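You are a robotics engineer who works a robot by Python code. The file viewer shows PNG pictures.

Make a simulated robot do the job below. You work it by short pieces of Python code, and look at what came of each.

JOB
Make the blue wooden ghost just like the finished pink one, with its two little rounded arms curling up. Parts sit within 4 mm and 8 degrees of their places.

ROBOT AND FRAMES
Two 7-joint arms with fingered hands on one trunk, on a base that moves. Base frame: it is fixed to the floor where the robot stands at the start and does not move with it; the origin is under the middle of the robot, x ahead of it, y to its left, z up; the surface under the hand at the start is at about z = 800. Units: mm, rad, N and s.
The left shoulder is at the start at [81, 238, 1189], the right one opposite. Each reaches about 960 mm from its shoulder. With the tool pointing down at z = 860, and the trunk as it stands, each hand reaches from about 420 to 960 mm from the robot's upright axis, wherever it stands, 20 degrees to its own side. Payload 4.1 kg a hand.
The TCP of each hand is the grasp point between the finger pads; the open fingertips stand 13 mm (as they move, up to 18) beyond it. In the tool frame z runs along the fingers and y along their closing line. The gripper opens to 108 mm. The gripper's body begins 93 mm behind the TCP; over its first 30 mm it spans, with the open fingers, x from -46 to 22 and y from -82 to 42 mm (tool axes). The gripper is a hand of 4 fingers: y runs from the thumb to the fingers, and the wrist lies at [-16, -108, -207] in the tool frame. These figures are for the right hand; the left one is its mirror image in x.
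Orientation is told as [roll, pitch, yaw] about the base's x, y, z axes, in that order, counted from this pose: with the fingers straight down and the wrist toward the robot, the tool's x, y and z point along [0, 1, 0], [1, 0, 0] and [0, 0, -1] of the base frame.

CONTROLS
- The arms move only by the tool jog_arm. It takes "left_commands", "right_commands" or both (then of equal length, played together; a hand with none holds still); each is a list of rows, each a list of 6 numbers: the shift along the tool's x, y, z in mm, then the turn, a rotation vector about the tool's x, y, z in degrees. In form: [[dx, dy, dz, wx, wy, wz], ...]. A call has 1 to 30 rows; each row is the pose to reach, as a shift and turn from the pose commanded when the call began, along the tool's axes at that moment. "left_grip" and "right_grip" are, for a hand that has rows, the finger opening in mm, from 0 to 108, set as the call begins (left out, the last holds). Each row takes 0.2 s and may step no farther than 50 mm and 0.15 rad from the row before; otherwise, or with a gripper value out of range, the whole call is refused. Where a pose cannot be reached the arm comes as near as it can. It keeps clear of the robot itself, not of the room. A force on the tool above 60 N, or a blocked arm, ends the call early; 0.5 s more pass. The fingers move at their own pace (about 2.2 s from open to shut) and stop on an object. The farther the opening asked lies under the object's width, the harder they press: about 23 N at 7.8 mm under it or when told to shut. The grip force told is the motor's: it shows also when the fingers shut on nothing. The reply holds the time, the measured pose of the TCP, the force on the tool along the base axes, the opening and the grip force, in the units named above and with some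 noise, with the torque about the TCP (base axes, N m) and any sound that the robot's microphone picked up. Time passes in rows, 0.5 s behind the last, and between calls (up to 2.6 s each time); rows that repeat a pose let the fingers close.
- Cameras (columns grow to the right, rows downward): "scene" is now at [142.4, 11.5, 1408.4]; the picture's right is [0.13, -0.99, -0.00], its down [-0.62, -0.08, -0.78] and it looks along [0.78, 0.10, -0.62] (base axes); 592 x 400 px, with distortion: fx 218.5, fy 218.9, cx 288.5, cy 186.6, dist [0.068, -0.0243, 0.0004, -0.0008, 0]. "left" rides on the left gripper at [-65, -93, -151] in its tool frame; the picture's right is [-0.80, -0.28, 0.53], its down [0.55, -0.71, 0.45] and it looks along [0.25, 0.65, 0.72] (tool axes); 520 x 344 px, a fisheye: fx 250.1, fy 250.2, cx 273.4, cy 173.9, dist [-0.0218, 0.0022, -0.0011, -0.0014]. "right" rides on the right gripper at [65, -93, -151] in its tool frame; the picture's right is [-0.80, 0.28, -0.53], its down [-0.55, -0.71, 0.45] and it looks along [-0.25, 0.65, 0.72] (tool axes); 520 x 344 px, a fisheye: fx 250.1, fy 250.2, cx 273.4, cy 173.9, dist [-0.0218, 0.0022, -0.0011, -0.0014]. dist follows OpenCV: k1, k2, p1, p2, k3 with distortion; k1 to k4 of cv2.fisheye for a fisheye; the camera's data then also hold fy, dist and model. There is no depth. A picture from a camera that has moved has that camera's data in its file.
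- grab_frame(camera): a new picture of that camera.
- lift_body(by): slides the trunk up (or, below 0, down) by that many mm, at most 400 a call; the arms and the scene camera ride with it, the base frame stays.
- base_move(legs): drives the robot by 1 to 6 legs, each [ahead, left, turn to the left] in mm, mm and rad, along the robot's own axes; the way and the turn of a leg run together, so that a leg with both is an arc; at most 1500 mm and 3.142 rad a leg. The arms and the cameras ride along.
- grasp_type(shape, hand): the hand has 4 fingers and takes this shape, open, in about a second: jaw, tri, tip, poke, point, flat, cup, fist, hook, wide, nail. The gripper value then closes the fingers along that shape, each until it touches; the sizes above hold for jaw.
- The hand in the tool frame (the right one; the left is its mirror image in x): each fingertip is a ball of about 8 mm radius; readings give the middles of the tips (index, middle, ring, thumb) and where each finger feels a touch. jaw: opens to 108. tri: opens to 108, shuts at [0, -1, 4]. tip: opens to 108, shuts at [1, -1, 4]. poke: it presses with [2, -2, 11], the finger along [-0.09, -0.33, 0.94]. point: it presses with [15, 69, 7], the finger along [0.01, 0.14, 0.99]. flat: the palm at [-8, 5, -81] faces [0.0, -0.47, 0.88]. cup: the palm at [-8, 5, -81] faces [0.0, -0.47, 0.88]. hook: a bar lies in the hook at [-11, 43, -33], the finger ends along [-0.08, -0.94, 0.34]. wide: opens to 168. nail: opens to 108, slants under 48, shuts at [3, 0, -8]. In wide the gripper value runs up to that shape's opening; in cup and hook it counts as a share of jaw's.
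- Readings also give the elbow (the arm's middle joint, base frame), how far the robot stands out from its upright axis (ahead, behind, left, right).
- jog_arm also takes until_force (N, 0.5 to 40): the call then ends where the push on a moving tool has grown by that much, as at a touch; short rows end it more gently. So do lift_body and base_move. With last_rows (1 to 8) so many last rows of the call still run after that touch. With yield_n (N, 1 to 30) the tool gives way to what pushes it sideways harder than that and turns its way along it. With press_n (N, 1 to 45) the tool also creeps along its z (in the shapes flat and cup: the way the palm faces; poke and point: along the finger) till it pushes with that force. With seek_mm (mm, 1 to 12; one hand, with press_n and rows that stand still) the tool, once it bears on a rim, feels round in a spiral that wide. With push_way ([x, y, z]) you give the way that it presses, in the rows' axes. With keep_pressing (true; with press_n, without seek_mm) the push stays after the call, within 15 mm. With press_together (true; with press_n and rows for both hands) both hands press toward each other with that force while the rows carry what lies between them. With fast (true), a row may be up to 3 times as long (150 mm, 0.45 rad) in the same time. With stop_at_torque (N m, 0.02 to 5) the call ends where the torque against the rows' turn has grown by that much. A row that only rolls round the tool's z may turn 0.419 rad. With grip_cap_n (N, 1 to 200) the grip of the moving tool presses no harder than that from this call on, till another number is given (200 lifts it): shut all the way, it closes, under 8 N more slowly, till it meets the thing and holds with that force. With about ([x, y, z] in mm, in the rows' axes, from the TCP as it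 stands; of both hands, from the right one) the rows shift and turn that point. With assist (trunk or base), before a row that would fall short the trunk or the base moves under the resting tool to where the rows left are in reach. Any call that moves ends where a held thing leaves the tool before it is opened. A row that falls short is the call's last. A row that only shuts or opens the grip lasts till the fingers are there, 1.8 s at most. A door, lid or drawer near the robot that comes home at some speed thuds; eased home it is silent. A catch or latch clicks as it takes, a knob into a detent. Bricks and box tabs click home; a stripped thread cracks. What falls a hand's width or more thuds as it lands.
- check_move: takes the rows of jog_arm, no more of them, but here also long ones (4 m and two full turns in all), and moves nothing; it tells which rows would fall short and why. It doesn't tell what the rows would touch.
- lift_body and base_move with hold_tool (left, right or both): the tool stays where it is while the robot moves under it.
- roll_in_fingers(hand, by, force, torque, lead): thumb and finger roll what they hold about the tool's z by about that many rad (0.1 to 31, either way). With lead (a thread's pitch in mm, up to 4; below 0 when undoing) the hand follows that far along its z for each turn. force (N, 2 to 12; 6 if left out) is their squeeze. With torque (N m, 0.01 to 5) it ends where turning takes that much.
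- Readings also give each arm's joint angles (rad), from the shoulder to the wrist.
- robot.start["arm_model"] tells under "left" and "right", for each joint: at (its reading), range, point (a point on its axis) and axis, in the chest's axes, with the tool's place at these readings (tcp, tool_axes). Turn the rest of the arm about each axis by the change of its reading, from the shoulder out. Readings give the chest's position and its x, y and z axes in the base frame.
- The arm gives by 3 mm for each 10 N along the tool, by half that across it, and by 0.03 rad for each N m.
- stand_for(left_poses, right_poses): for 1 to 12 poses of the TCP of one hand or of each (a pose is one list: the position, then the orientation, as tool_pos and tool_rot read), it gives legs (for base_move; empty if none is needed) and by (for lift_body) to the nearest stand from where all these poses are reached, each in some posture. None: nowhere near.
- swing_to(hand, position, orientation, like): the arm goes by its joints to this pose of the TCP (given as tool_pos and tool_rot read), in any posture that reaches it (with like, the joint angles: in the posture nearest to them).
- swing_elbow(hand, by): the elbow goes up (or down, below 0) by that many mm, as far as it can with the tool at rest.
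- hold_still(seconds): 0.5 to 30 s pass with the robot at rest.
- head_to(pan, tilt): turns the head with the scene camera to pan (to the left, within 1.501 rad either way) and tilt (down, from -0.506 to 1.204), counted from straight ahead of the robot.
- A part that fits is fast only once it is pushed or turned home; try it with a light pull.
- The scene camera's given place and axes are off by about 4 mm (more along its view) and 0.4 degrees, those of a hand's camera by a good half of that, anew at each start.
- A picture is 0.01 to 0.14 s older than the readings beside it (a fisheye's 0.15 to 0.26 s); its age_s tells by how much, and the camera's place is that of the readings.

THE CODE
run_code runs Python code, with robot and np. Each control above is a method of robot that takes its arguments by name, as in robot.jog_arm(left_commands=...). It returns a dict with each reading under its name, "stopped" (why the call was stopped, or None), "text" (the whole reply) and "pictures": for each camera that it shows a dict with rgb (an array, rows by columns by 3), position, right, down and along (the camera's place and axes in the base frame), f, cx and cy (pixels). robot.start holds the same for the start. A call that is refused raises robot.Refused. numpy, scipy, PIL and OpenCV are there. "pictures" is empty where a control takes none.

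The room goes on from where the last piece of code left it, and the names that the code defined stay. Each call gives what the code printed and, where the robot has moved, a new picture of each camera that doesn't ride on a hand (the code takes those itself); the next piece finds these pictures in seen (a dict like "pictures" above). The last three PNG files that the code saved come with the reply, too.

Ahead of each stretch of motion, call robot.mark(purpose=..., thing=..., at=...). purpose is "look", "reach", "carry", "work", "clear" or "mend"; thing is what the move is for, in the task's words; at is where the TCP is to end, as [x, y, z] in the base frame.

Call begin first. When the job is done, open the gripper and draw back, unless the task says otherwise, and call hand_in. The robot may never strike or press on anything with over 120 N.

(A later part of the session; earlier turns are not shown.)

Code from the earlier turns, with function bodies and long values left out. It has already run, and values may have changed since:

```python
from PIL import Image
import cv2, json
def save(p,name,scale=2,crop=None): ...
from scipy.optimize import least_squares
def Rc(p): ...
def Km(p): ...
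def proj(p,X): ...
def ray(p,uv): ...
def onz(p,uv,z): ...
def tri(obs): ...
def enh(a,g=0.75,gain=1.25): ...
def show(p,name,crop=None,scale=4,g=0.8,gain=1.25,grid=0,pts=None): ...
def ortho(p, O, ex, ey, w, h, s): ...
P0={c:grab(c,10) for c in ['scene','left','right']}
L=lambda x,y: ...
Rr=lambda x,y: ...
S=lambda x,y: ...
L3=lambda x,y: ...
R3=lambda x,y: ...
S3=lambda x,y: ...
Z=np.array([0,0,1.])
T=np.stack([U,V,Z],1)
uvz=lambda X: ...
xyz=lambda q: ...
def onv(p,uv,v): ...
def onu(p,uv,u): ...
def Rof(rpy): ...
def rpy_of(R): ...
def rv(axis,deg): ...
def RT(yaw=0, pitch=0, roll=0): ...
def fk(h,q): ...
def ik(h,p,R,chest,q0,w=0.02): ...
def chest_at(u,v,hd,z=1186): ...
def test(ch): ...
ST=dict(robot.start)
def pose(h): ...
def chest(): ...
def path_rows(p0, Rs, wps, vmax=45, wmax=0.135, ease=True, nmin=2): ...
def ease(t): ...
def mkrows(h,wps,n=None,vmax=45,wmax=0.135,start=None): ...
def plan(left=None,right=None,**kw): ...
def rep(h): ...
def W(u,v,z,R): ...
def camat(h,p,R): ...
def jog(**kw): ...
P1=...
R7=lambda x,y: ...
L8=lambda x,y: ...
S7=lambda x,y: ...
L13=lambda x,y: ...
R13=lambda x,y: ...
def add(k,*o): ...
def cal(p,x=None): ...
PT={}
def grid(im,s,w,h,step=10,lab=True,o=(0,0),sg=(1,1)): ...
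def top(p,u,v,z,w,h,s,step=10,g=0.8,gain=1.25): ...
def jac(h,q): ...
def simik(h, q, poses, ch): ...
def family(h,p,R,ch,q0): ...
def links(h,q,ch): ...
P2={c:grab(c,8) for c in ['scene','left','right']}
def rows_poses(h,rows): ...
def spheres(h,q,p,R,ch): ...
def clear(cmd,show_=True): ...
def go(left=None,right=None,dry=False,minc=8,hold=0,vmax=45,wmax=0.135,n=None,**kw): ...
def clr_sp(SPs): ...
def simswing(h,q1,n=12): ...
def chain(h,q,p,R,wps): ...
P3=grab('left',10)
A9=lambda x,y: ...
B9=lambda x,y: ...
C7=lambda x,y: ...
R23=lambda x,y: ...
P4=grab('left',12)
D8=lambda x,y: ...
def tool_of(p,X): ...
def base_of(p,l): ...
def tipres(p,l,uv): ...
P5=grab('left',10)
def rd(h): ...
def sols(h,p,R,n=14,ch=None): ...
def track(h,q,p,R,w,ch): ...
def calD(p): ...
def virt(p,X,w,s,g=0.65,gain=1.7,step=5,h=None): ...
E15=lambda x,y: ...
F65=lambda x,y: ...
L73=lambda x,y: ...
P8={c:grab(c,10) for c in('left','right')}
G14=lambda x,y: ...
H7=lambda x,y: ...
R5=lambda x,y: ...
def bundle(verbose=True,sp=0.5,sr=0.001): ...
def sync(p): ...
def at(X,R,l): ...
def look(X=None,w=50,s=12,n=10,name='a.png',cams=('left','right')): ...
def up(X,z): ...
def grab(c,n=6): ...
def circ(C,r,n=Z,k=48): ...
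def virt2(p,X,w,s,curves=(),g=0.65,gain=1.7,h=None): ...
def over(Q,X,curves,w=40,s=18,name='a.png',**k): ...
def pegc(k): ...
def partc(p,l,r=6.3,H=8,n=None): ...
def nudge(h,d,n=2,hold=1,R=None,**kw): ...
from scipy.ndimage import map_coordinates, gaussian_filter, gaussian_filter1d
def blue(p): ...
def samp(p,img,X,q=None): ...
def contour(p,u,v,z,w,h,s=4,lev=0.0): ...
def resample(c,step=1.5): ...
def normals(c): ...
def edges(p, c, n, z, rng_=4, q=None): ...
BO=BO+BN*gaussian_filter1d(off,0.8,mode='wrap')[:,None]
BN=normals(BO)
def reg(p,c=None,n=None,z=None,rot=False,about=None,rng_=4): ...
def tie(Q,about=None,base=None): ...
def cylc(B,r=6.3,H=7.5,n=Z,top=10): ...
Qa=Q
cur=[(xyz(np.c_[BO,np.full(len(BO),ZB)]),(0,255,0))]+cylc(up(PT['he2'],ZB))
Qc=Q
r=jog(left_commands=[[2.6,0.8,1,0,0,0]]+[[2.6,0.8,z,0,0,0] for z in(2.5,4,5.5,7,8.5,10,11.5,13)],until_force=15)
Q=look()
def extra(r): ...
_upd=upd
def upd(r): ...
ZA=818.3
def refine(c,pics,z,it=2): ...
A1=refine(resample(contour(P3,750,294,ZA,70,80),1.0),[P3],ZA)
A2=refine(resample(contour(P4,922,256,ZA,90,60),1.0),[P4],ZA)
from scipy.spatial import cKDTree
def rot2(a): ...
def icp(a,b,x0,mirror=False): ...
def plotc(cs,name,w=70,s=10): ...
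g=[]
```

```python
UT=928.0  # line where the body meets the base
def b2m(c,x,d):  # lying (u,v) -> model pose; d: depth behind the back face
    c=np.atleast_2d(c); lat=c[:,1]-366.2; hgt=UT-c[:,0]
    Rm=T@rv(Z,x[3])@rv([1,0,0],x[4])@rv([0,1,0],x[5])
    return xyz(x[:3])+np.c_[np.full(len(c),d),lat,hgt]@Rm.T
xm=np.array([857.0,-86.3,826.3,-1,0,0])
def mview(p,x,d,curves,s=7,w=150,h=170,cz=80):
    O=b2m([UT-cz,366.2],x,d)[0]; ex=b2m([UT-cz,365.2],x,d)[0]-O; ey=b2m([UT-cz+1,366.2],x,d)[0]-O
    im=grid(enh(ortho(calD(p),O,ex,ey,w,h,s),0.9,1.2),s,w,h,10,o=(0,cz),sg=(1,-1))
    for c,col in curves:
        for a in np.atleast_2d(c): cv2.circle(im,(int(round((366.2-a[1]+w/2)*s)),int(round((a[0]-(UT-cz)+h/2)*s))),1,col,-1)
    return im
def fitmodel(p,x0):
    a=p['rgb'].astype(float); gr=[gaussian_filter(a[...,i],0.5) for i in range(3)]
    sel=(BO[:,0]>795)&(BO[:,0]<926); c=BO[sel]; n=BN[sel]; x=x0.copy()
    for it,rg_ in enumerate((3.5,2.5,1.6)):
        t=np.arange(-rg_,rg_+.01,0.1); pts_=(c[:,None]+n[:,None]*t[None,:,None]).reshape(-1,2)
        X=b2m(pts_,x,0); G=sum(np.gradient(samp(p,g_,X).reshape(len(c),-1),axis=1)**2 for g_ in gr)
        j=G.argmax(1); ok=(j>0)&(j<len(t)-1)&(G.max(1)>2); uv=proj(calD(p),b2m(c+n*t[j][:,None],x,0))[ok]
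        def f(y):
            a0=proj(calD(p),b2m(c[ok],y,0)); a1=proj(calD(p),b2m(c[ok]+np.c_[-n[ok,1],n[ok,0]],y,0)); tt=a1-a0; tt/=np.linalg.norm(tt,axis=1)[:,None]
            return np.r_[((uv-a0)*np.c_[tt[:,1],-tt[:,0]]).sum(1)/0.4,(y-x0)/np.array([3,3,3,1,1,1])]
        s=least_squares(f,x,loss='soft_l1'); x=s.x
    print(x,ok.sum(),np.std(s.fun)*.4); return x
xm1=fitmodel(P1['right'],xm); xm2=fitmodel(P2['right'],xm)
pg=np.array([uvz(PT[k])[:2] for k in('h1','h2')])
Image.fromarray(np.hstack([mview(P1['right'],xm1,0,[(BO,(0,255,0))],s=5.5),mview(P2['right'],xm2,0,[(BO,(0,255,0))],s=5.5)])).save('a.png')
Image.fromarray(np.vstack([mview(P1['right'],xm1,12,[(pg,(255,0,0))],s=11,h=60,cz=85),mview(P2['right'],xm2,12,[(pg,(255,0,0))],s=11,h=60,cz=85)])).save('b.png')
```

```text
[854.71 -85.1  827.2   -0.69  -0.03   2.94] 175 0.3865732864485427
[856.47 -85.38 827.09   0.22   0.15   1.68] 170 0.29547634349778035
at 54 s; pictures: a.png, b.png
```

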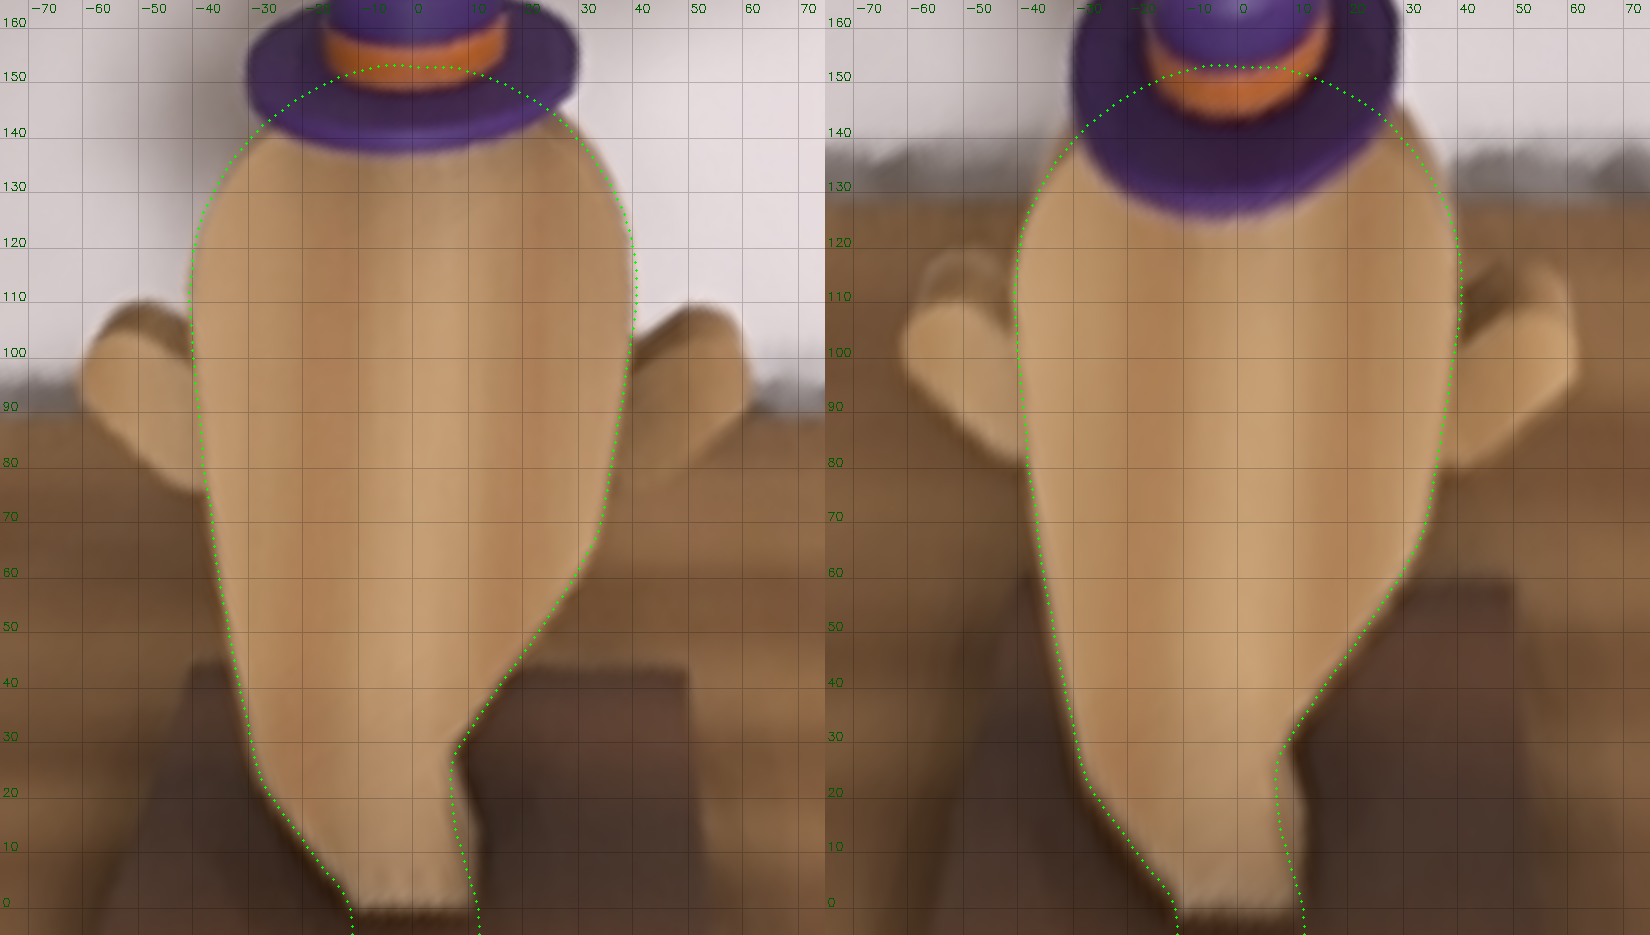

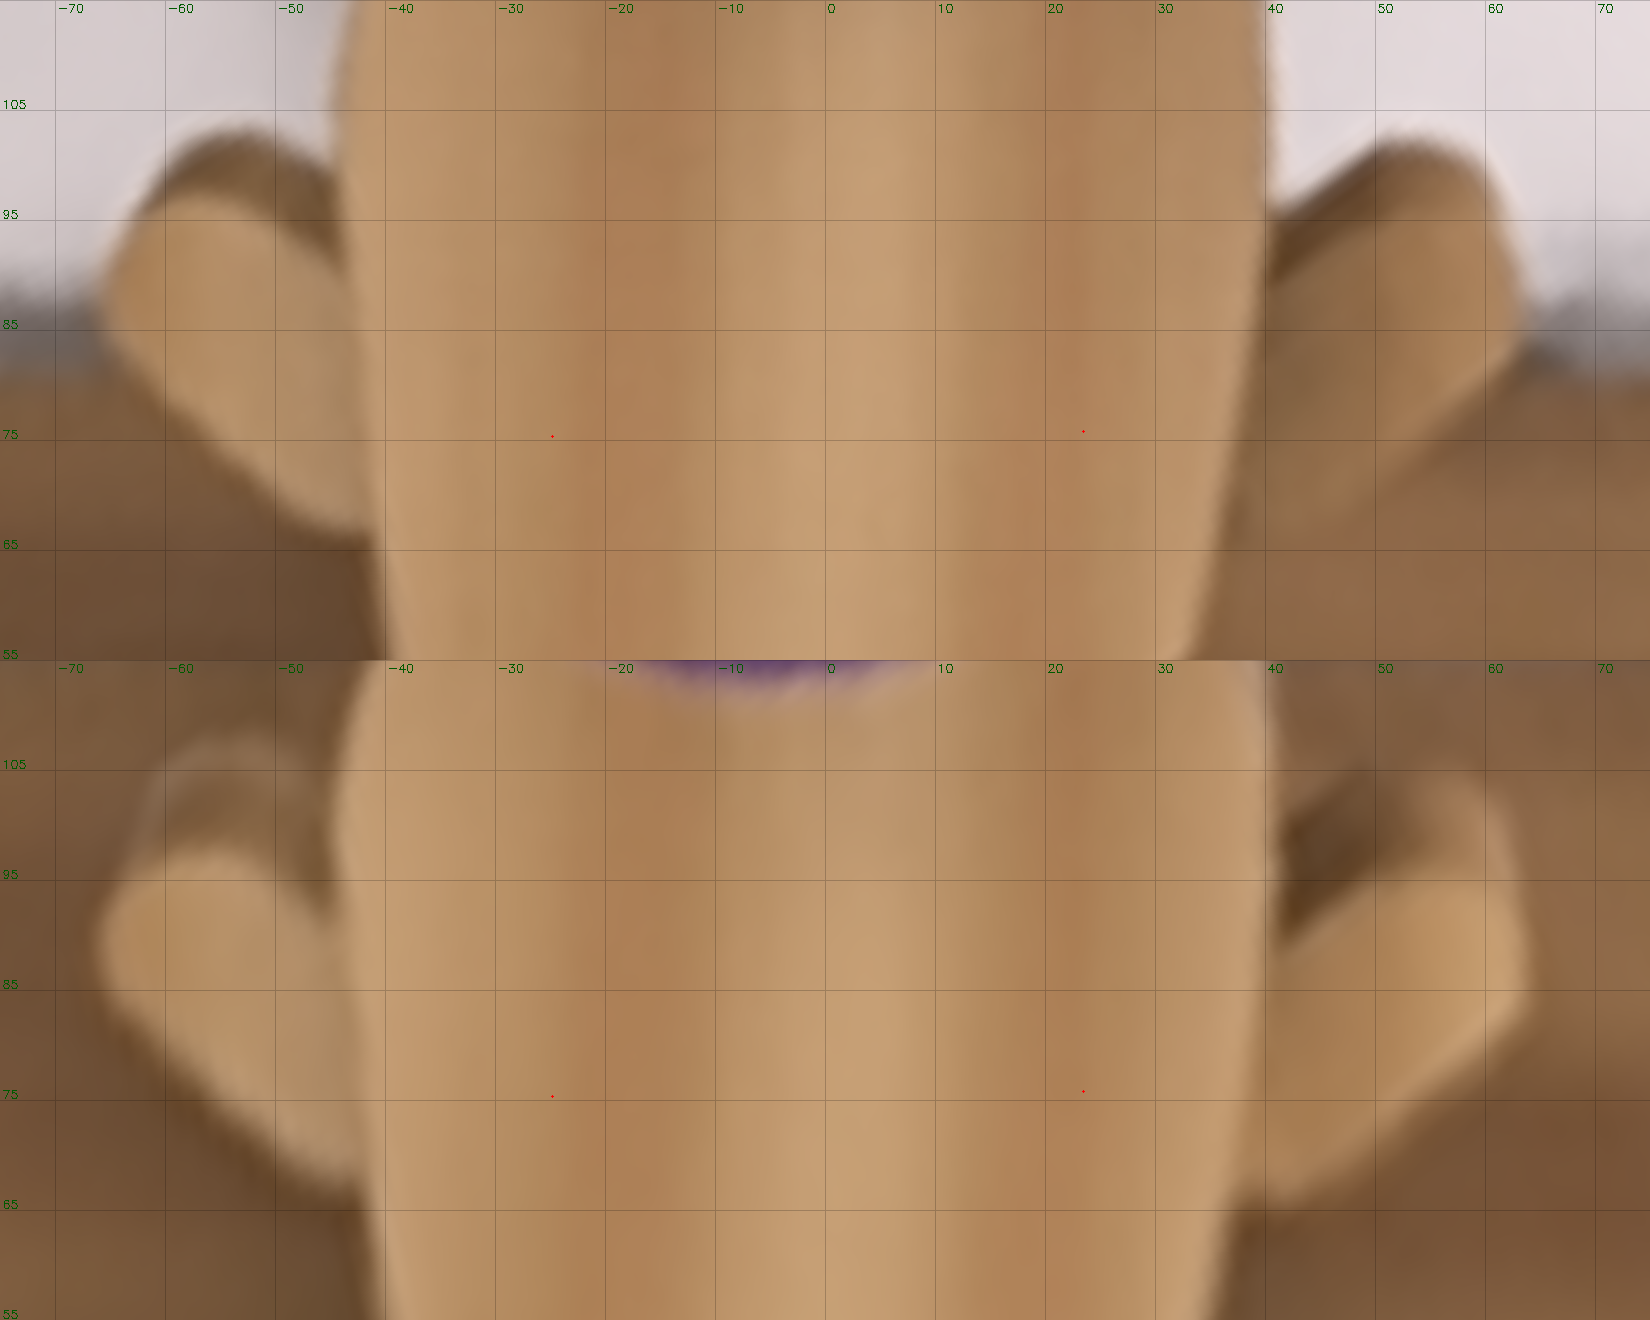

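```python
def circfit(c,x0,dirn):
    x=np.array(x0,float)
    for i in range(4):
        d=c-x[:2]; m=((d@dirn)/np.linalg.norm(d,axis=1)>0.25)&(np.linalg.norm(d,axis=1)<13)
        x=least_squares(lambda y:np.linalg.norm(c[m]-y[:2],axis=1)-y[2],x).x
    return x
c1=circfit(A1,[766,297,10],np.array([1,.1])); t1=circfit(A1,[735,283,9],np.array([-.75,-.66]))
c2=circfit(A2,[925,240,10],np.array([.3,-.95])); t2=circfit(A2,[923,274,9],np.array([.1,1]))
print(c1,t1,np.linalg.norm(c1[:2]-t1[:2]),c2,t2,np.linalg.norm(c2[:2]-t2[:2]))
head=lambda d:np.degrees(np.arctan2(d[1],d[0]))
print('headings',head(t1[:2]-c1[:2]),head(t2[:2]-c2[:2]))
def fitarm(p,xm_,c,x0):
    a=p['rgb'].astype(float); gr=[gaussian_filter(a[...,i],0.5) for i in range(3)]; x=np.array(x0,float); n=normals(c)
    for rg_ in(2.2,1.6,1.2):
        cc=c@rot2(x[2]).T+x[:2]; nn=n@rot2(x[2]).T; m=np.abs(cc[:,1]-366.8)>45
        t=np.arange(-rg_,rg_+.01,0.1); pts_=(cc[m][:,None]+nn[m][:,None]*t[None,:,None]).reshape(-1,2)
        G=sum(np.gradient(samp(p,g_,b2m(pts_,xm_,12)).reshape(m.sum(),-1),axis=1)**2 for g_ in gr); j=G.argmax(1); ok=(j>0)&(j<len(t)-1)
        tg_=(cc[m]+nn[m]*t[j][:,None])[ok]
        s=least_squares(lambda y:((c[m][ok]@rot2(y[2]).T+y[:2]-tg_)*nn[m][ok]).sum(1),x,loss='soft_l1',f_scale=.3); x=s.x
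    return x,round(float(np.std(s.fun)),2),int(ok.sum())
def canon(A,c,t): return (A-c[:2])@rot2(-head(t[:2]-c[:2])).T
K1=canon(A1,c1,t1);K2=canon(A2,c2,t2); K1r=canon(A1,t1,c1);K2r=canon(A2,t2,c2)
ims=[]
for p,xm_ in((P1['right'],xm1),(P2['right'],xm2)):
    cur_=[(pg,(255,0,0))]
    for nme,K,i,a0,col in(('thick root, left',K1,0,111,(0,255,0)),('thick root, right',K2,1,-111,(0,255,0)),('thin root, left',K2r,0,111,None),('thin root, right',K1r,1,-111,None)):
        x,sd,n_=fitarm(p,xm_,K,[*pg[i],a0]); print(nme,x[:2]-pg[i],x[2].round(1),sd,n_)
        if col: cur_.append((K@rot2(a0).T+pg[i],col))
    ims.append(mview(p,xm_,12,cur_,s=11,h=60,cz=85))
Image.fromarray(np.vstack(ims)).save('b.png')
```

```text
[766.26 296.9   10.22] [735.27 282.53   9.33] 34.152465547929566 [926.08 240.28  10.18] [923.89 274.29   9.34] 34.08558151284089
headings -155.11522047696914 93.69308665714529
thick root, left [-0.7 -0.4] 110.4 0.37 55
thick root, right [2.13 0.81] -112.7 0.41 51
thin root, left [ 1.36 -0.46] 114.4 0.37 44
thin root, right [3.01 0.81] -116.5 0.36 38
thick root, left [-1.44 -0.58] 109.9 0.37 55
thick root, right [1.09 1.11] -110.8 0.35 52
thin root, left [ 0.18 -1.09] 111.9 0.47 49
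thin root, right [1.68 1.01] -114.2 0.22 36
at 54 s; pictures: b.png
```

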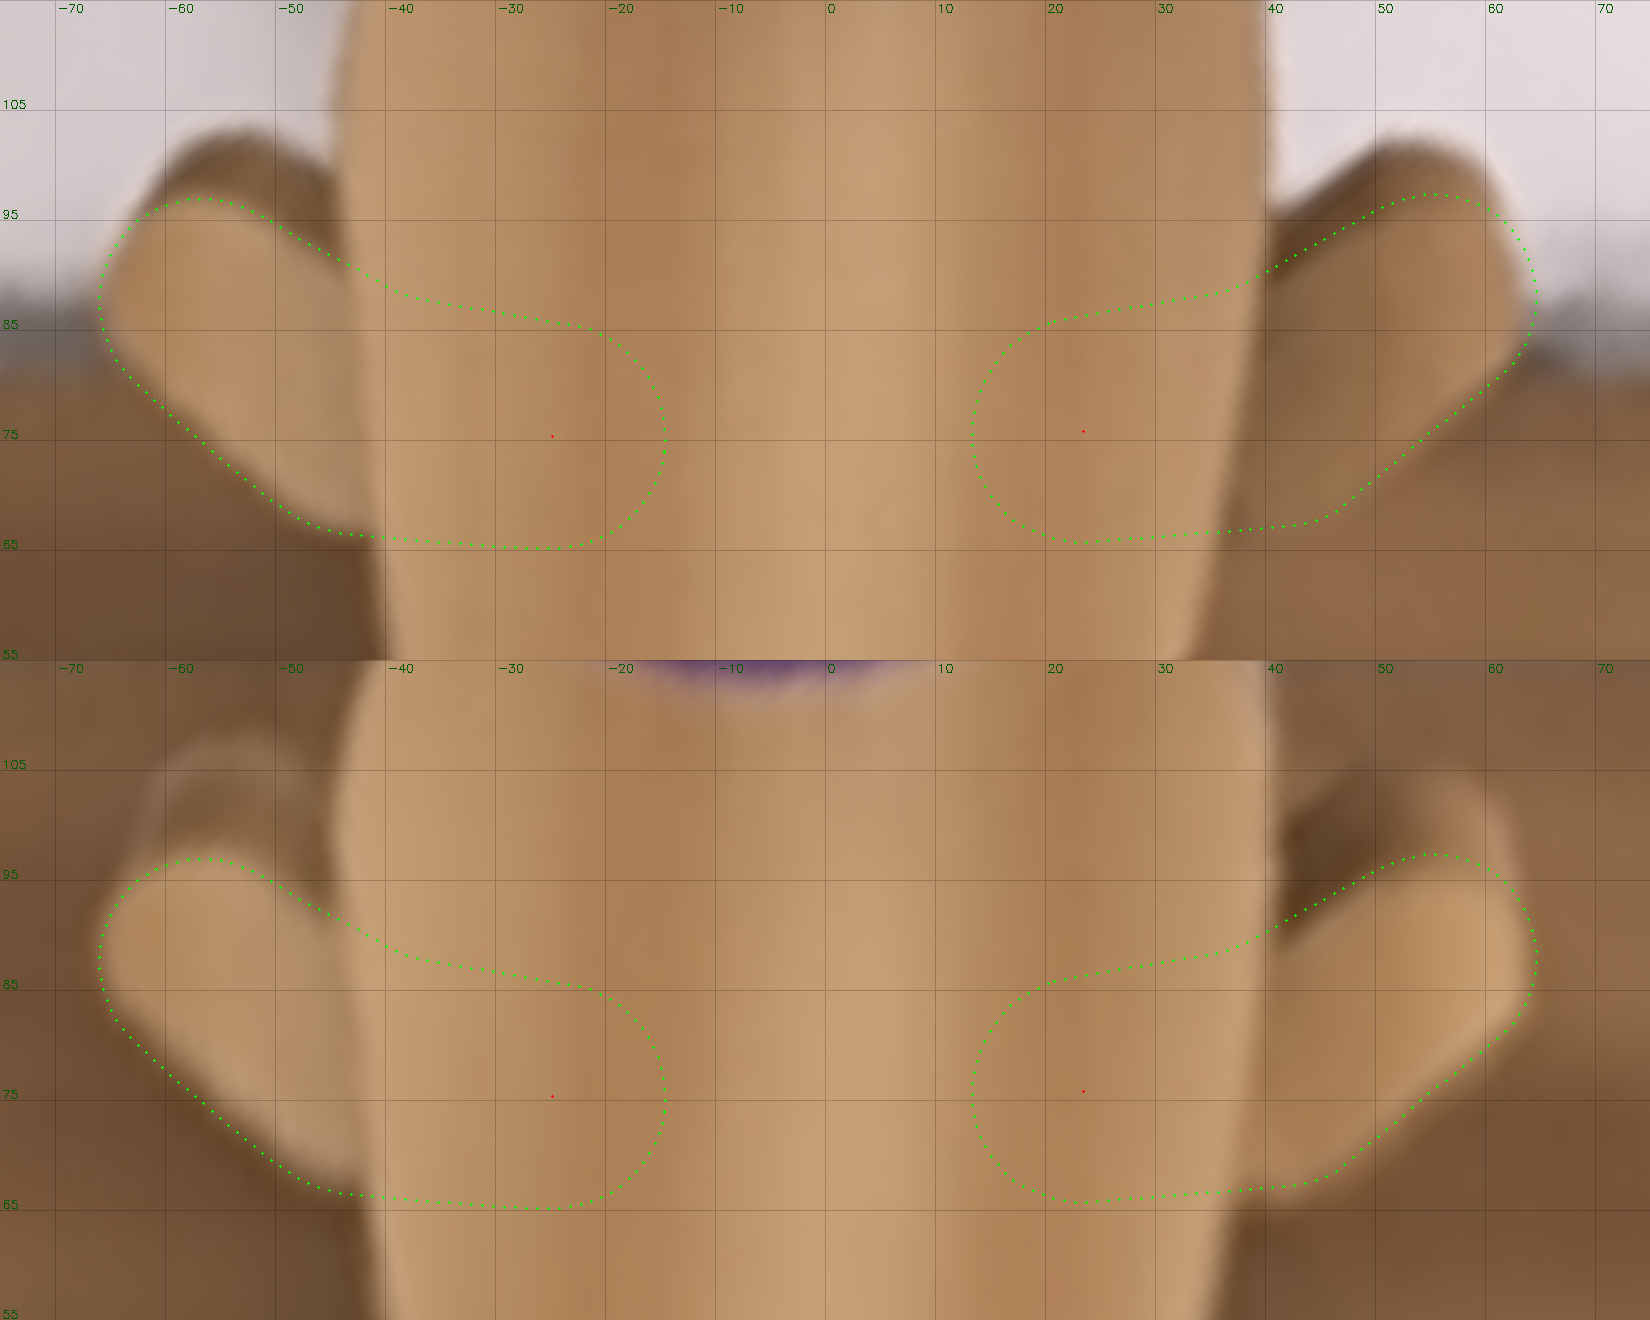

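```python
c,C=chest(); qn=np.array(ST['left_joint angles'])
def best(h,p,R,ch,seeds):
    o=[ik(h,p,R,ch,np.array(s,float),w=0.003) for s in seeds]; return min(o,key=lambda t:t[1]+3*t[2])
seeds=[[0.6,0,0.2,1.2,-0.9,-1.7,1.5],[0.9,0.4,-0.8,0.9,-0.3,-1.9,2.6],[0.8,0,1.2,0.8,-2.3,-1.8,1.5]]
for dz in(0,100):
  for rol in(-35,-20,0,20):
    s=''
    for yaw in(105,120,135,150,160,173):
        q,e,a=best('left',xyz([852,342,821]),RT(yaw,0,rol),(c+Z*dz,C),seeds); s+=' %d:%s'%(yaw,'ok' if e<1 and a<.5 else '%.0f/%.0f'%(e,a))
        if e<1 and a<.5: ql=q
    print(dz,rol,s,ql,links('left',ql,(c+Z*dz,C))[0].round())
```

```text
0 -35  105:ok 120:ok 135:ok 150:ok 160:16/3 173:42/8 [ 1.05 -0.22  1.36  0.51 -1.89 -1.51  2.92] [ 567.  122. 1082.]
0 -20  105:ok 120:ok 135:ok 150:ok 160:4/1 173:25/4 [ 0.87  0.15 -0.29  0.63 -0.05 -1.98  2.93] [ 569.  230. 1058.]
0 0  105:ok 120:ok 135:ok 150:ok 160:5/1 173:18/3 [ 1.1   0.28 -0.87  0.34  0.87 -1.87  2.82] [ 612.  246. 1131.]
0 20  105:ok 120:9/1 135:19/3 150:25/4 160:26/4 173:26/4 [ 1.07  0.25 -0.87  0.34  0.62 -1.82  1.96] [ 607.  237. 1120.]
100 -35  105:ok 120:ok 135:ok 150:27/5 160:45/9 173:68/14 [ 0.9  -0.17  1.34  0.34 -2.01 -1.26  2.97] [ 543.  151. 1139.]
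100 -20  105:ok 120:ok 135:ok 150:17/3 160:33/5 173:52/9 [ 0.84  0.14 -0.61  0.42  0.11 -1.62  2.88] [ 556.  221. 1142.]
100 0  105:ok 120:ok 135:13/2 150:24/4 160:31/5 173:43/7 [ 1.    0.24 -1.32  0.35  0.99 -1.53  2.52] [ 585.  237. 1182.]
100 20  105:24/3 120:36/5 135:44/7 150:50/7 160:51/8 173:51/8 [ 1.    0.24 -1.32  0.35  0.99 -1.53  2.52] [ 585.  237. 1182.]
at 54 s; pictures: none, as the robot has not moved
```

```python
def chain2(h,q,p,R,wps,other=None):
    ch=chest(); o_='right' if h=='left' else 'left'
    so=other or spheres(o_,np.array(ST[o_+'_joint angles']),*pose(o_),ch)
    for nme,w in wps:
        S_,f=path_rows(p,R,w); PP=[f(t) for t in np.linspace(0,1,int(S_*1.5)+3)]
        o=simik(h,q,PP,ch); q=o[-1][0]; p,R=PP[-1]
        SP=[spheres(h,a[0],b[0],b[1],ch) for a,b in zip(o,PP)]; m=clr_sp(SP)
        dm=min((round(float(np.linalg.norm(a[1]-b[1])-a[2]-b[2])),a[0],b[0],k) for k,sp in enumerate(SP) for a in sp for b in so)
        print(nme,'err',round(max(x[1] for x in o),1),round(max(x[2] for x in o),1),q,links(h,q,ch)[0].round(),{k:v[:2] for k,v in m.items() if v[0]<40},dm)
    return q,p,R
def posture(h,p,R,ev,zmax=1200):
    ch=chest(); F=family(h,p,R,ch,ST[h+'_joint angles']); E=np.array([links(h,q,ch)[0] for q in F]); q0=np.array(ST[h+'_joint angles'])
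    i=min(range(len(F)),key=lambda i:abs(E[i,1]-ev)+30*np.linalg.norm(F[i]-q0)); return F[i]
for rol in(0,-12):
  for ev in(230,290):
    w=W(921,263,830,RT(-9,0,rol)); q=posture('left',*w,ev); print(rol,ev,q)
    chain2('left',q,*w,[('carry',[W(915,290,860,RT(15,0,rol)),W(880,335,860,RT(80,0,rol)),W(847,322,845,RT(140,0,rol)),W(847,321,822,RT(146,0,rol))]),
      ('press',[W(852,342,835,RT(120,0,rol))]),('arm1',[W(800,320,860,RT(100,0,0)),W(760,296,815,RT(100))]),('h1',[W(800,340,860,RT(50)),W(852,395,822,RT(6))])])
```

```text
0 230 [ 0.59  0.06  0.15  1.29  0.11 -1.23 -0.15]
carry err 0.0 0.0 [ 1.13  0.07  0.67  0.18 -0.76 -1.8   2.59] [ 615.  205. 1139.] {} (13, 'fore', 'cam', 19)
press err 0.0 0.0 [ 0.91 -0.06  0.55  0.68 -0.92 -1.78  1.99] [ 566.  176. 1060.] {} (23, 'fore', 'cam', 7)
arm1 err 0.0 0.0 [ 0.53 -0.3   0.37  1.3  -1.05 -1.71  1.55] [443. 112. 969.] {} (-29, 'fore', 'cam', 8)
h1 err 0.0 0.0 [ 0.42  0.15  0.26  1.49  0.1  -1.28 -0.05] [435. 284. 947.] {'lwall': (35, 'cyl')} (-29, 'fore', 'cam', 0)
0 290 [ 0.55  0.22 -0.1   1.33  0.26 -1.19  0.05]
carry err 0.0 0.0 [ 1.1   0.08  0.45  0.23 -0.54 -1.84  2.59] [ 612.  204. 1131.] {} (25, 'fore', 'cam', 21)
press err 0.0 0.0 [ 0.87  0.    0.32  0.71 -0.71 -1.85  2.04] [ 561.  194. 1051.] {} (31, 'fore', 'cam', 6)
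arm1 err 0.0 0.0 [ 0.47 -0.17  0.14  1.32 -0.84 -1.85  1.64] [438. 156. 953.] {} (-19, 'fore', 'cam', 8)
h1 err 0.0 0.0 [ 0.36  0.33  0.03  1.51  0.23 -1.23  0.17] [416. 346. 953.] {'lwall': (34, 'cyl')} (-19, 'fore', 'cam', 0)
-12 230 [ 0.63  0.06  0.31  1.25  0.27 -1.28 -0.22]
carry err 0.0 0.0 [ 1.01 -0.09  0.76  0.49 -1.06 -1.79  2.59] [ 582.  161. 1086.] {} (-12, 'fore', 'cam', 24)
press err 0.0 0.0 [ 0.82 -0.18  0.63  0.89 -1.13 -1.63  2.03] [ 532.  140. 1030.] {} (-8, 'fore', 'cam', 7)
arm1 err 0.0 0.0 [ 0.58 -0.37  0.53  1.29 -1.17 -1.62  1.5 ] [448.  87. 983.] {} (-33, 'fore', 'cam', 8)
h1 err 0.0 0.0 [ 0.48  0.05  0.41  1.47  0.01 -1.29 -0.19] [451. 247. 952.] {'lwall': (36, 'cyl')} (-33, 'fore', 'cam', 0)
-12 290 [ 0.58  0.21  0.06  1.28  0.44 -1.22 -0.04]
carry err 0.0 0.0 [ 0.97 -0.05  0.53  0.51 -0.84 -1.84  2.61] [ 578.  171. 1078.] {} (-5, 'fore', 'cam', 26)
press err 0.0 0.0 [ 0.77 -0.11  0.39  0.91 -0.92 -1.73  2.07] [ 527.  166. 1017.] {} (0, 'fore', 'cam', 6)
arm1 err 0.0 0.0 [ 0.5  -0.24  0.27  1.31 -0.96 -1.77  1.58] [441. 130. 961.] {} (-25, 'fore', 'cam', 8)
h1 err 0.0 0.0 [ 0.39  0.23  0.16  1.5   0.15 -1.26  0.04] [426. 310. 947.] {'lwall': (34, 'cyl')} (-25, 'fore', 'cam', 0)
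at 54 s; pictures: none, as the robot has not moved
```

```python
X,e=tri([(calD(P8['left']),H7(645,828)[1]),(calD(P8['right']),G14(573,571)[1])]); print('thumb pin',tool_of(P8['left'],X),e)
X,e=tri([(calD(P8['left']),H7(463,668)[1]),(calD(P8['right']),G14(845,225)[1])]); print('thumb pin2',tool_of(P8['left'],X),e)
def onplane(q,uv,O,n):
    r=ray(q,uv); t=((O-q['position'])@n)/(r@n); return q['position']+r*t[:,None]
for x in(-9,-11): print('index pin',tool_of(P8['left'],onplane(calD(P8['right']),[G14(1322,625)[1],G14(1338,388)[1]],base_of(P8['left'],[x,0,0]),P8['left']['R'][:,0])))
print('ring/middle pins',tool_of(P8['left'],onplane(calD(P8['right']),[G14(1087,363)[1]],base_of(P8['left'],[1,0,0]),P8['left']['R'][:,0])))
# where the body is now
def bodyfit(p,D=None):
    q=dict(p); q['D']=D if D is not None else np.zeros(6)
    x,n,sd=reg(q,rot=True,about=PT['he2']); return x,n,sd
print(bodyfit(Q['right'],P8['right']['D']),bodyfit(Q['left']))
```

```text
thumb pin [ -7.46 -44.   -16.99] [array([ 0. , -0.2]), array([-0.1, -0. ])]
thumb pin2 [-14.19 -39.05 -51.59] [array([ 0.2, -2.5]), array([-1.1, -0.2])]
index pin [[ -9.    37.69 -14.13]
 [ -9.    24.05 -39.05]]
index pin [[-11.    35.54 -15.41]
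 [-11.    22.03 -40.09]]
ring/middle pins [[  1.     4.56 -33.76]]
(array([-0.02,  2.4 , -0.05, -0.8 ]), 123, 0.18304213923815182) (array([-0.77,  0.77,  0.14, -0.86]), 171, 0.1819814448065562)
at 54 s; pictures: none, as the robot has not moved
```

```python
def cornerpts(p,guess,zs):
    a=gaussian_filter(p['rgb'].astype(float).mean(2),0.6); q=calD(p); out=[]
    for z in zs:
        X=xyz([*guess,z]); d=X-q['position']; s=np.cross(d,Z); s/=np.linalg.norm(s); t=np.arange(-25,25,0.5)
        uv=proj(q,X+t[:,None]*s)
        if (uv[:,0]<3).any() or (uv[:,1]<3).any() or (uv[:,0]>a.shape[1]-4).any(): continue
        b=map_coordinates(a,[uv[:,1],uv[:,0]],order=1); b=b-gaussian_filter1d(b,14); j=b.argmin()
        if b[j]<-2.5 and b.max()<9: out.append((z,t[j],X+t[j]*s))
    return out
A=[];b=[]
for nme,p in(('P0l',P0['left']),('P0r',P0['right']),('P3',P3),('P2l',P2['left']),('P8r',P8['right']),('P0s',P0['scene']),('P8l',P8['left'])):
    o=cornerpts(p,(1030,515),np.arange(830,1100,15)); print(nme,[(int(z),t) for z,t,_ in o])
    if len(o)>2:
        X=np.median([uvz(x[2]) for x in o],0); r=X[:2]-uvz(calD(p)['position'])[:2]; n=np.array([-r[1],r[0]])/np.linalg.norm(r); A.append(n); b.append(n@X[:2])
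cc=np.linalg.lstsq(np.array(A),np.array(b),rcond=None)[0]; print(cc,np.array(A)@cc-b)
ZM=807.3
Bm=xyz([841.3,444.2,ZM]); Be=xyz([951,452.4,ZM])
ims=[virt2(p,Bm+Z*5,32,13,cylc(Bm,8,10,top=11)) for p in(P3,P2['left'],P0['right'],Q['right'])]
ims2=[virt2(p,Be+Z*5,32,13,cylc(Be)) for p in(P4,P2['left'],P5,P8['right'])]
Image.fromarray(np.vstack([np.hstack(ims),np.hstack(ims2)])).save('a.png')
```

```text
P0l [(830, np.float64(-4.0)), (845, np.float64(-5.0)), (860, np.float64(-4.5)), (875, np.float64(-4.0)), (890, np.float64(-4.5)), (905, np.float64(-5.0)), (920, np.float64(-4.0)), (935, np.float64(-4.5)), (950, np.float64(-5.0)), (965, np.float64(-5.0)), (980, np.float64(-4.0)), (995, np.float64(-3.5)), (1010, np.float64(-4.0)), (1025, np.float64(-5.0)), (1040, np.float64(-4.5)), (1055, np.float64(-4.5))]
P0r [(830, np.float64(-2.5)), (845, np.float64(-0.5)), (860, np.float64(-1.5)), (875, np.float64(0.0)), (890, np.float64(-1.5))]
P3 [(830, np.float64(-10.0)), (860, np.float64(24.5)), (935, np.float64(24.5)), (965, np.float64(-0.5)), (980, np.float64(-0.5)), (995, np.float64(-0.5)), (1010, np.float64(-0.5)), (1025, np.float64(0.0)), (1040, np.float64(-0.5)), (1055, np.float64(0.0))]
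P2l [(950, np.float64(-25.0)), (965, np.float64(-11.0)), (980, np.float64(-11.0)), (995, np.float64(-13.0)), (1010, np.float64(-13.0))]
P8r [(830, np.float64(-5.0)), (920, np.float64(0.5)), (935, np.float64(1.0)), (950, np.float64(1.5))]
P0s [(830, np.float64(0.5)), (845, np.float64(2.0)), (860, np.float64(-1.5)), (875, np.float64(0.5)), (890, np.float64(2.0)), (905, np.float64(-1.5)), (920, np.float64(0.5)), (935, np.float64(2.0)), (950, np.float64(-1.0)), (965, np.float64(1.0)), (980, np.float64(2.5)), (995, np.float64(-0.5)), (1010, np.float64(1.5)), (1025, np.float64(-1.0)), (1040, np.float64(0.5)), (1055, np.float64(-2.0)), (1070, np.float64(0.0)), (1085, np.float64(-2.5))]
P8l [(830, np.float64(-5.5)), (845, np.float64(24.5)), (905, np.float64(15.0)), (935, np.float64(-0.5)), (950, np.float64(-0.5)), (965, np.float64(-0.5)), (980, np.float64(0.0)), (995, np.float64(0.0)), (1010, np.float64(0.0)), (1025, np.float64(0.0)), (1040, np.float64(0.0)), (1055, np.float64(0.0)), (1070, np.float64(-0.5))]
[1029.1   517.63] [ -1.73   1.02   2.12 -10.46   3.16   3.25   2.59]
at 54 s; pictures: a.png
```

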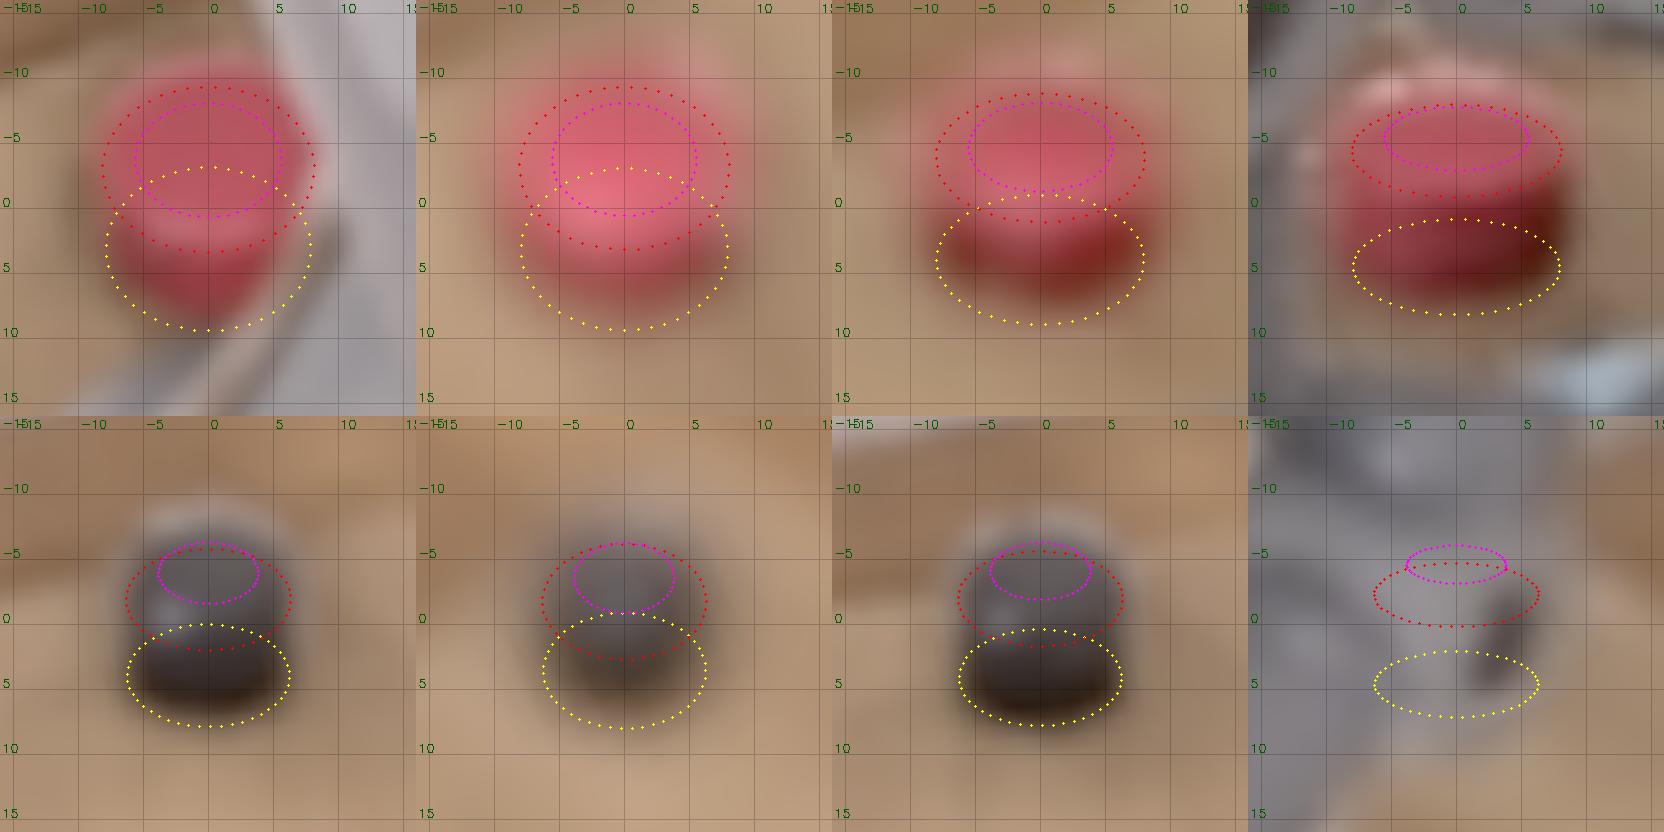

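```python
Rm_=RT(15,0,6); lm=np.array([-1.4,-0.3,-6.5])
w=at(up(Bm,ZM+7+15),Rm_,lm); q=posture('left',*w,290); print(q,uvz(w[0]))
robot.mark(purpose='reach',thing='red mouth',at=up(Bm,809).tolist())
r=nudge('left',xyz([3,3,16]),n=2,hold=0,left_grip=27)
simswing('left',q)
def swing(h,w,q):
    r=upd(robot.swing_to(hand=h,position=w[0].tolist(),orientation=rpy_of(w[1]).tolist(),like=list(map(float,q)))); rd(h); extra(r)
    assert not r['stopped'],r['stopped']
swing('left',w,q)
Q=look(); Q['right']['D']=P8['right']['D'].copy()
over(Q,Bm+Z*8,cylc(Bm,8.2,10,top=12),w=60,s=12); print(tool_of(Q['left'],Bm+Z*7)); show(Q['left'],'l.png',None,3)
```

```text
[ 0.42  0.17  0.28  1.46 -0.07 -1.25  0.05] [841.05 446.28 822.98]
left uvz [809.7 360.6 845.9] roll,pitch,yaw [0.  0.2 0.3] F [ 0.  -0.2 -1.1] w 26.6 gf 0.0 elbow [372. 402. 960.] q [ 0.25  0.49 -0.16  1.78  0.35 -1.29  0.33]
  tips [-1.3, 21.0, -7.8] [-0.4, -21.2, -9.0] touch None M [0.03, 0.02, 0.04]
{'lwall': (20, 'hand', 11), 'bwall': (140, 'fing', 9), 'table': (60, 'fing', 11), 'lever': (8, 'elbow', 0), 'model': (311, 'cam', 0)}
[[807.0, 360.0, 849.0], [825.0, 383.0, 855.0], [837.0, 404.0, 857.0], [843.0, 422.0, 853.0], [845.0, 436.0, 844.0], [844.0, 444.0, 831.0]]
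left uvz [841.5 446.2 824.2] roll,pitch,yaw [ 5.7 -0.1 14.9] F [0.4 0.2 0.1] w 27.1 gf 0.0 elbow [429. 291. 947.] q [ 0.41  0.17  0.27  1.48 -0.06 -1.26  0.05]
  tips [-1.3, 21.0, -7.8] [-0.3, -21.0, -9.8] touch None M [-0.02, 0.02, 0.0]
tcp {'left': array([840.7, 447. , 823.9]), 'right': array([834.8, 136.1, 877.8])}
[-3.86 -0.1   9.21]
at 56 s; pictures: scene, a.png, l.png
```

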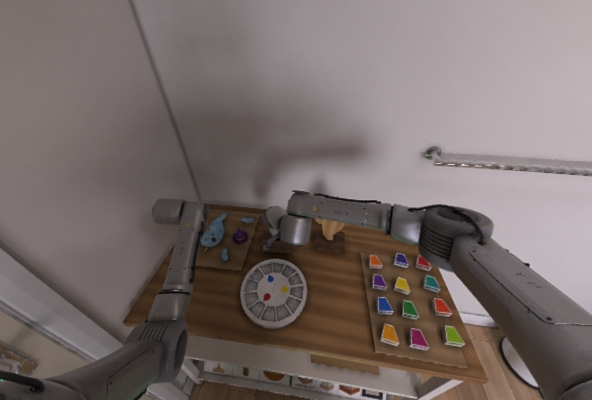

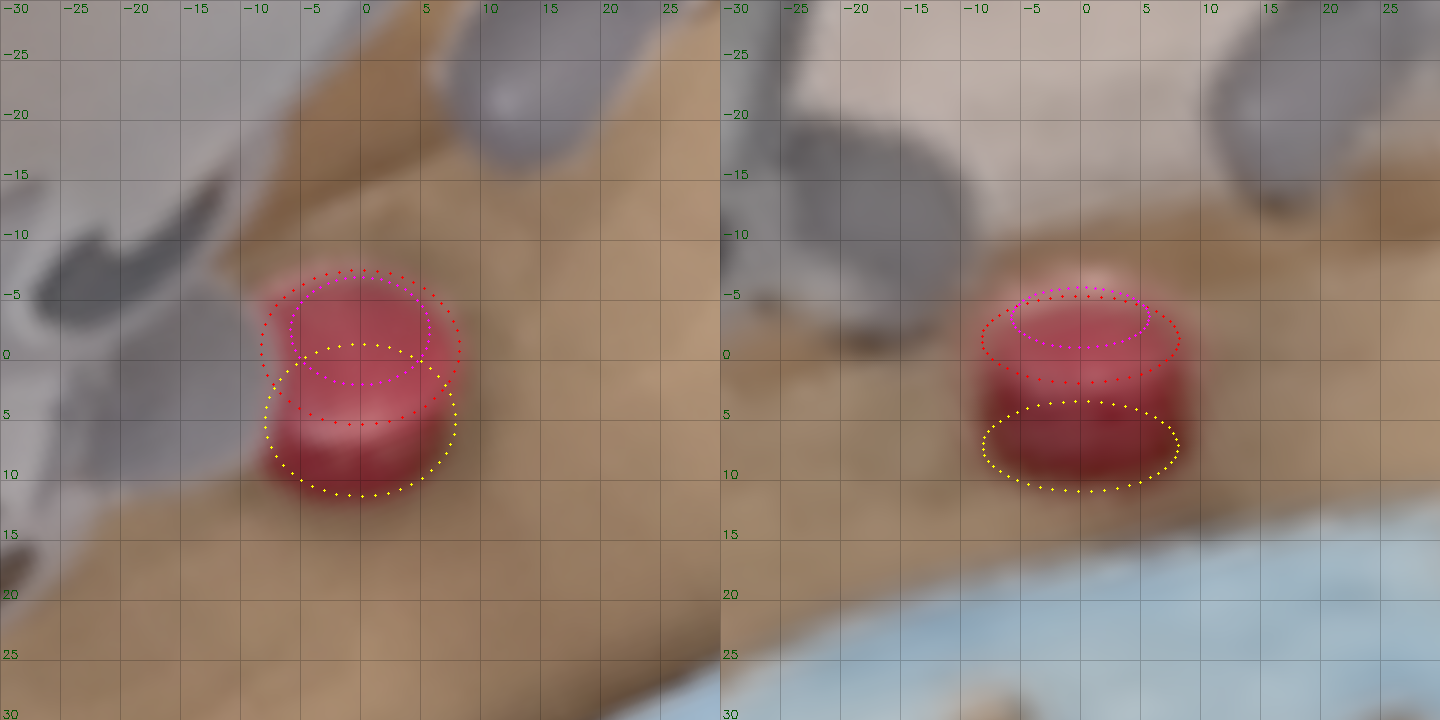

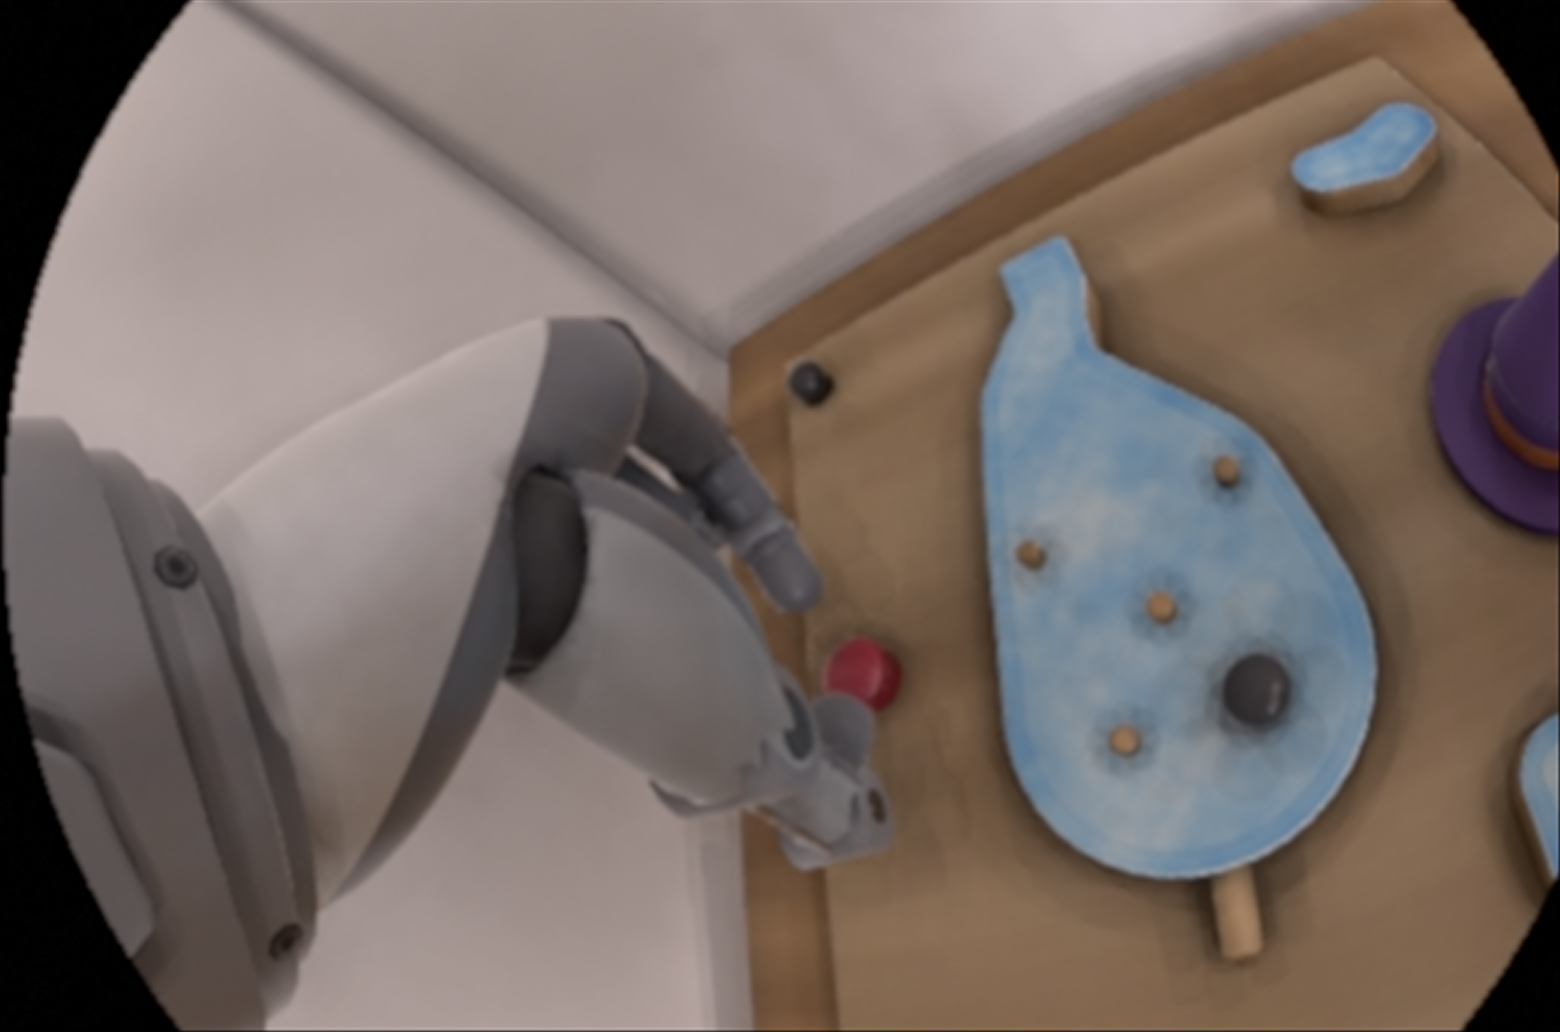

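```python
P9=Q['left']; P9r=Q['right']
def voff(p,X,dx,dy):
    # horizontal base offset that shows as (dx right, dy down) in the upright view of X
    q=calD(p); d=X-q['position']; d/=np.linalg.norm(d); ex=np.cross(d,Z); ex/=np.linalg.norm(ex); ey=np.cross(d,ex)
    return onplane(q,proj(q,X+ex*dx+ey*dy),X,Z)[0]-X
def descend(h,d,force=2.5,extra_=5,fast=4):
    # d: base shift to the expected touch; lateral part is done first, then straight down
    p,Rs=pose(h); d=np.array(d,float); H=-d[2]; lat=d*[1,1,0]
    zs=[]; z=0
    while z<H-fast-1: z=min(z+6,H-fast); zs.append(z)
    while z<H+extra_: z+=1.5; zs.append(z)
    rows=[list(map(float,np.r_[Rs.T@(lat*(1 if i else .8)-Z*z),0,0,0])) for i,z in enumerate(zs)]
    r=upd(robot.jog_arm(**{h+'_commands':rows},until_force=force)); print('stop:',(r['stopped'] or '')[:60]); rd(h); return r
Xm=Bm+voff(P9,Bm+Z*8,-0.7,0.5)+Z*7.5
d=Xm-base_of(P9,[-1.3,-0.2,-6.5]); print(uvz(d))
descend('left',d)
r=jog(left_commands=[[0]*6]*7,left_grip=0,grip_cap_n=5,press_n=3); rd('left')
Q=look(); Q['right']['D']=P8['right']['D'].copy()
over(Q,Bm+Z*8,cylc(Xm-Z*7.5,8.2,10,top=12),w=50,s=14); print(tool_of(Q['left'],Xm))
```

```text
[ -0.62  -1.03 -15.39]
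stop: stopped in row 6 (left hand): the force on the tool changed 
left uvz [841.  444.7 809.5] roll,pitch,yaw [ 5.9 -0.1 15. ] F [-0.3  1.   2.7] w 26.8 gf 0.1 elbow [423. 301. 944.] q [ 0.39  0.2   0.23  1.45 -0.04 -1.23  0.1 ]
  tips [-1.9, 22.1, -8.2] [-0.3, -21.0, -9.8] touch [[-5.2, 18.4, 1.0], None, None, None] M [0.01, -0.05, -0.01]
left uvz [840.4 445.  809.4] roll,pitch,yaw [ 5.9 -0.1 15.1] F [0.8 1.9 3.7] w 15.2 gf 4.8 elbow [423. 301. 944.] q [ 0.39  0.2   0.23  1.46 -0.04 -1.23  0.1 ]
  tips [-2.7, 15.2, -7.5] [-0.9, -15.9, -9.6] touch [[-4.4, 10.6, -3.8], None, None, [-0.2, -9.1, -7.9]] M [-0.02, -0.04, 0.03]
tcp {'left': array([840.7, 446.4, 810.8]), 'right': array([835. , 136. , 877.7])}
[-1.73 -0.95 -4.24]
at 61 s; pictures: scene, a.png
```

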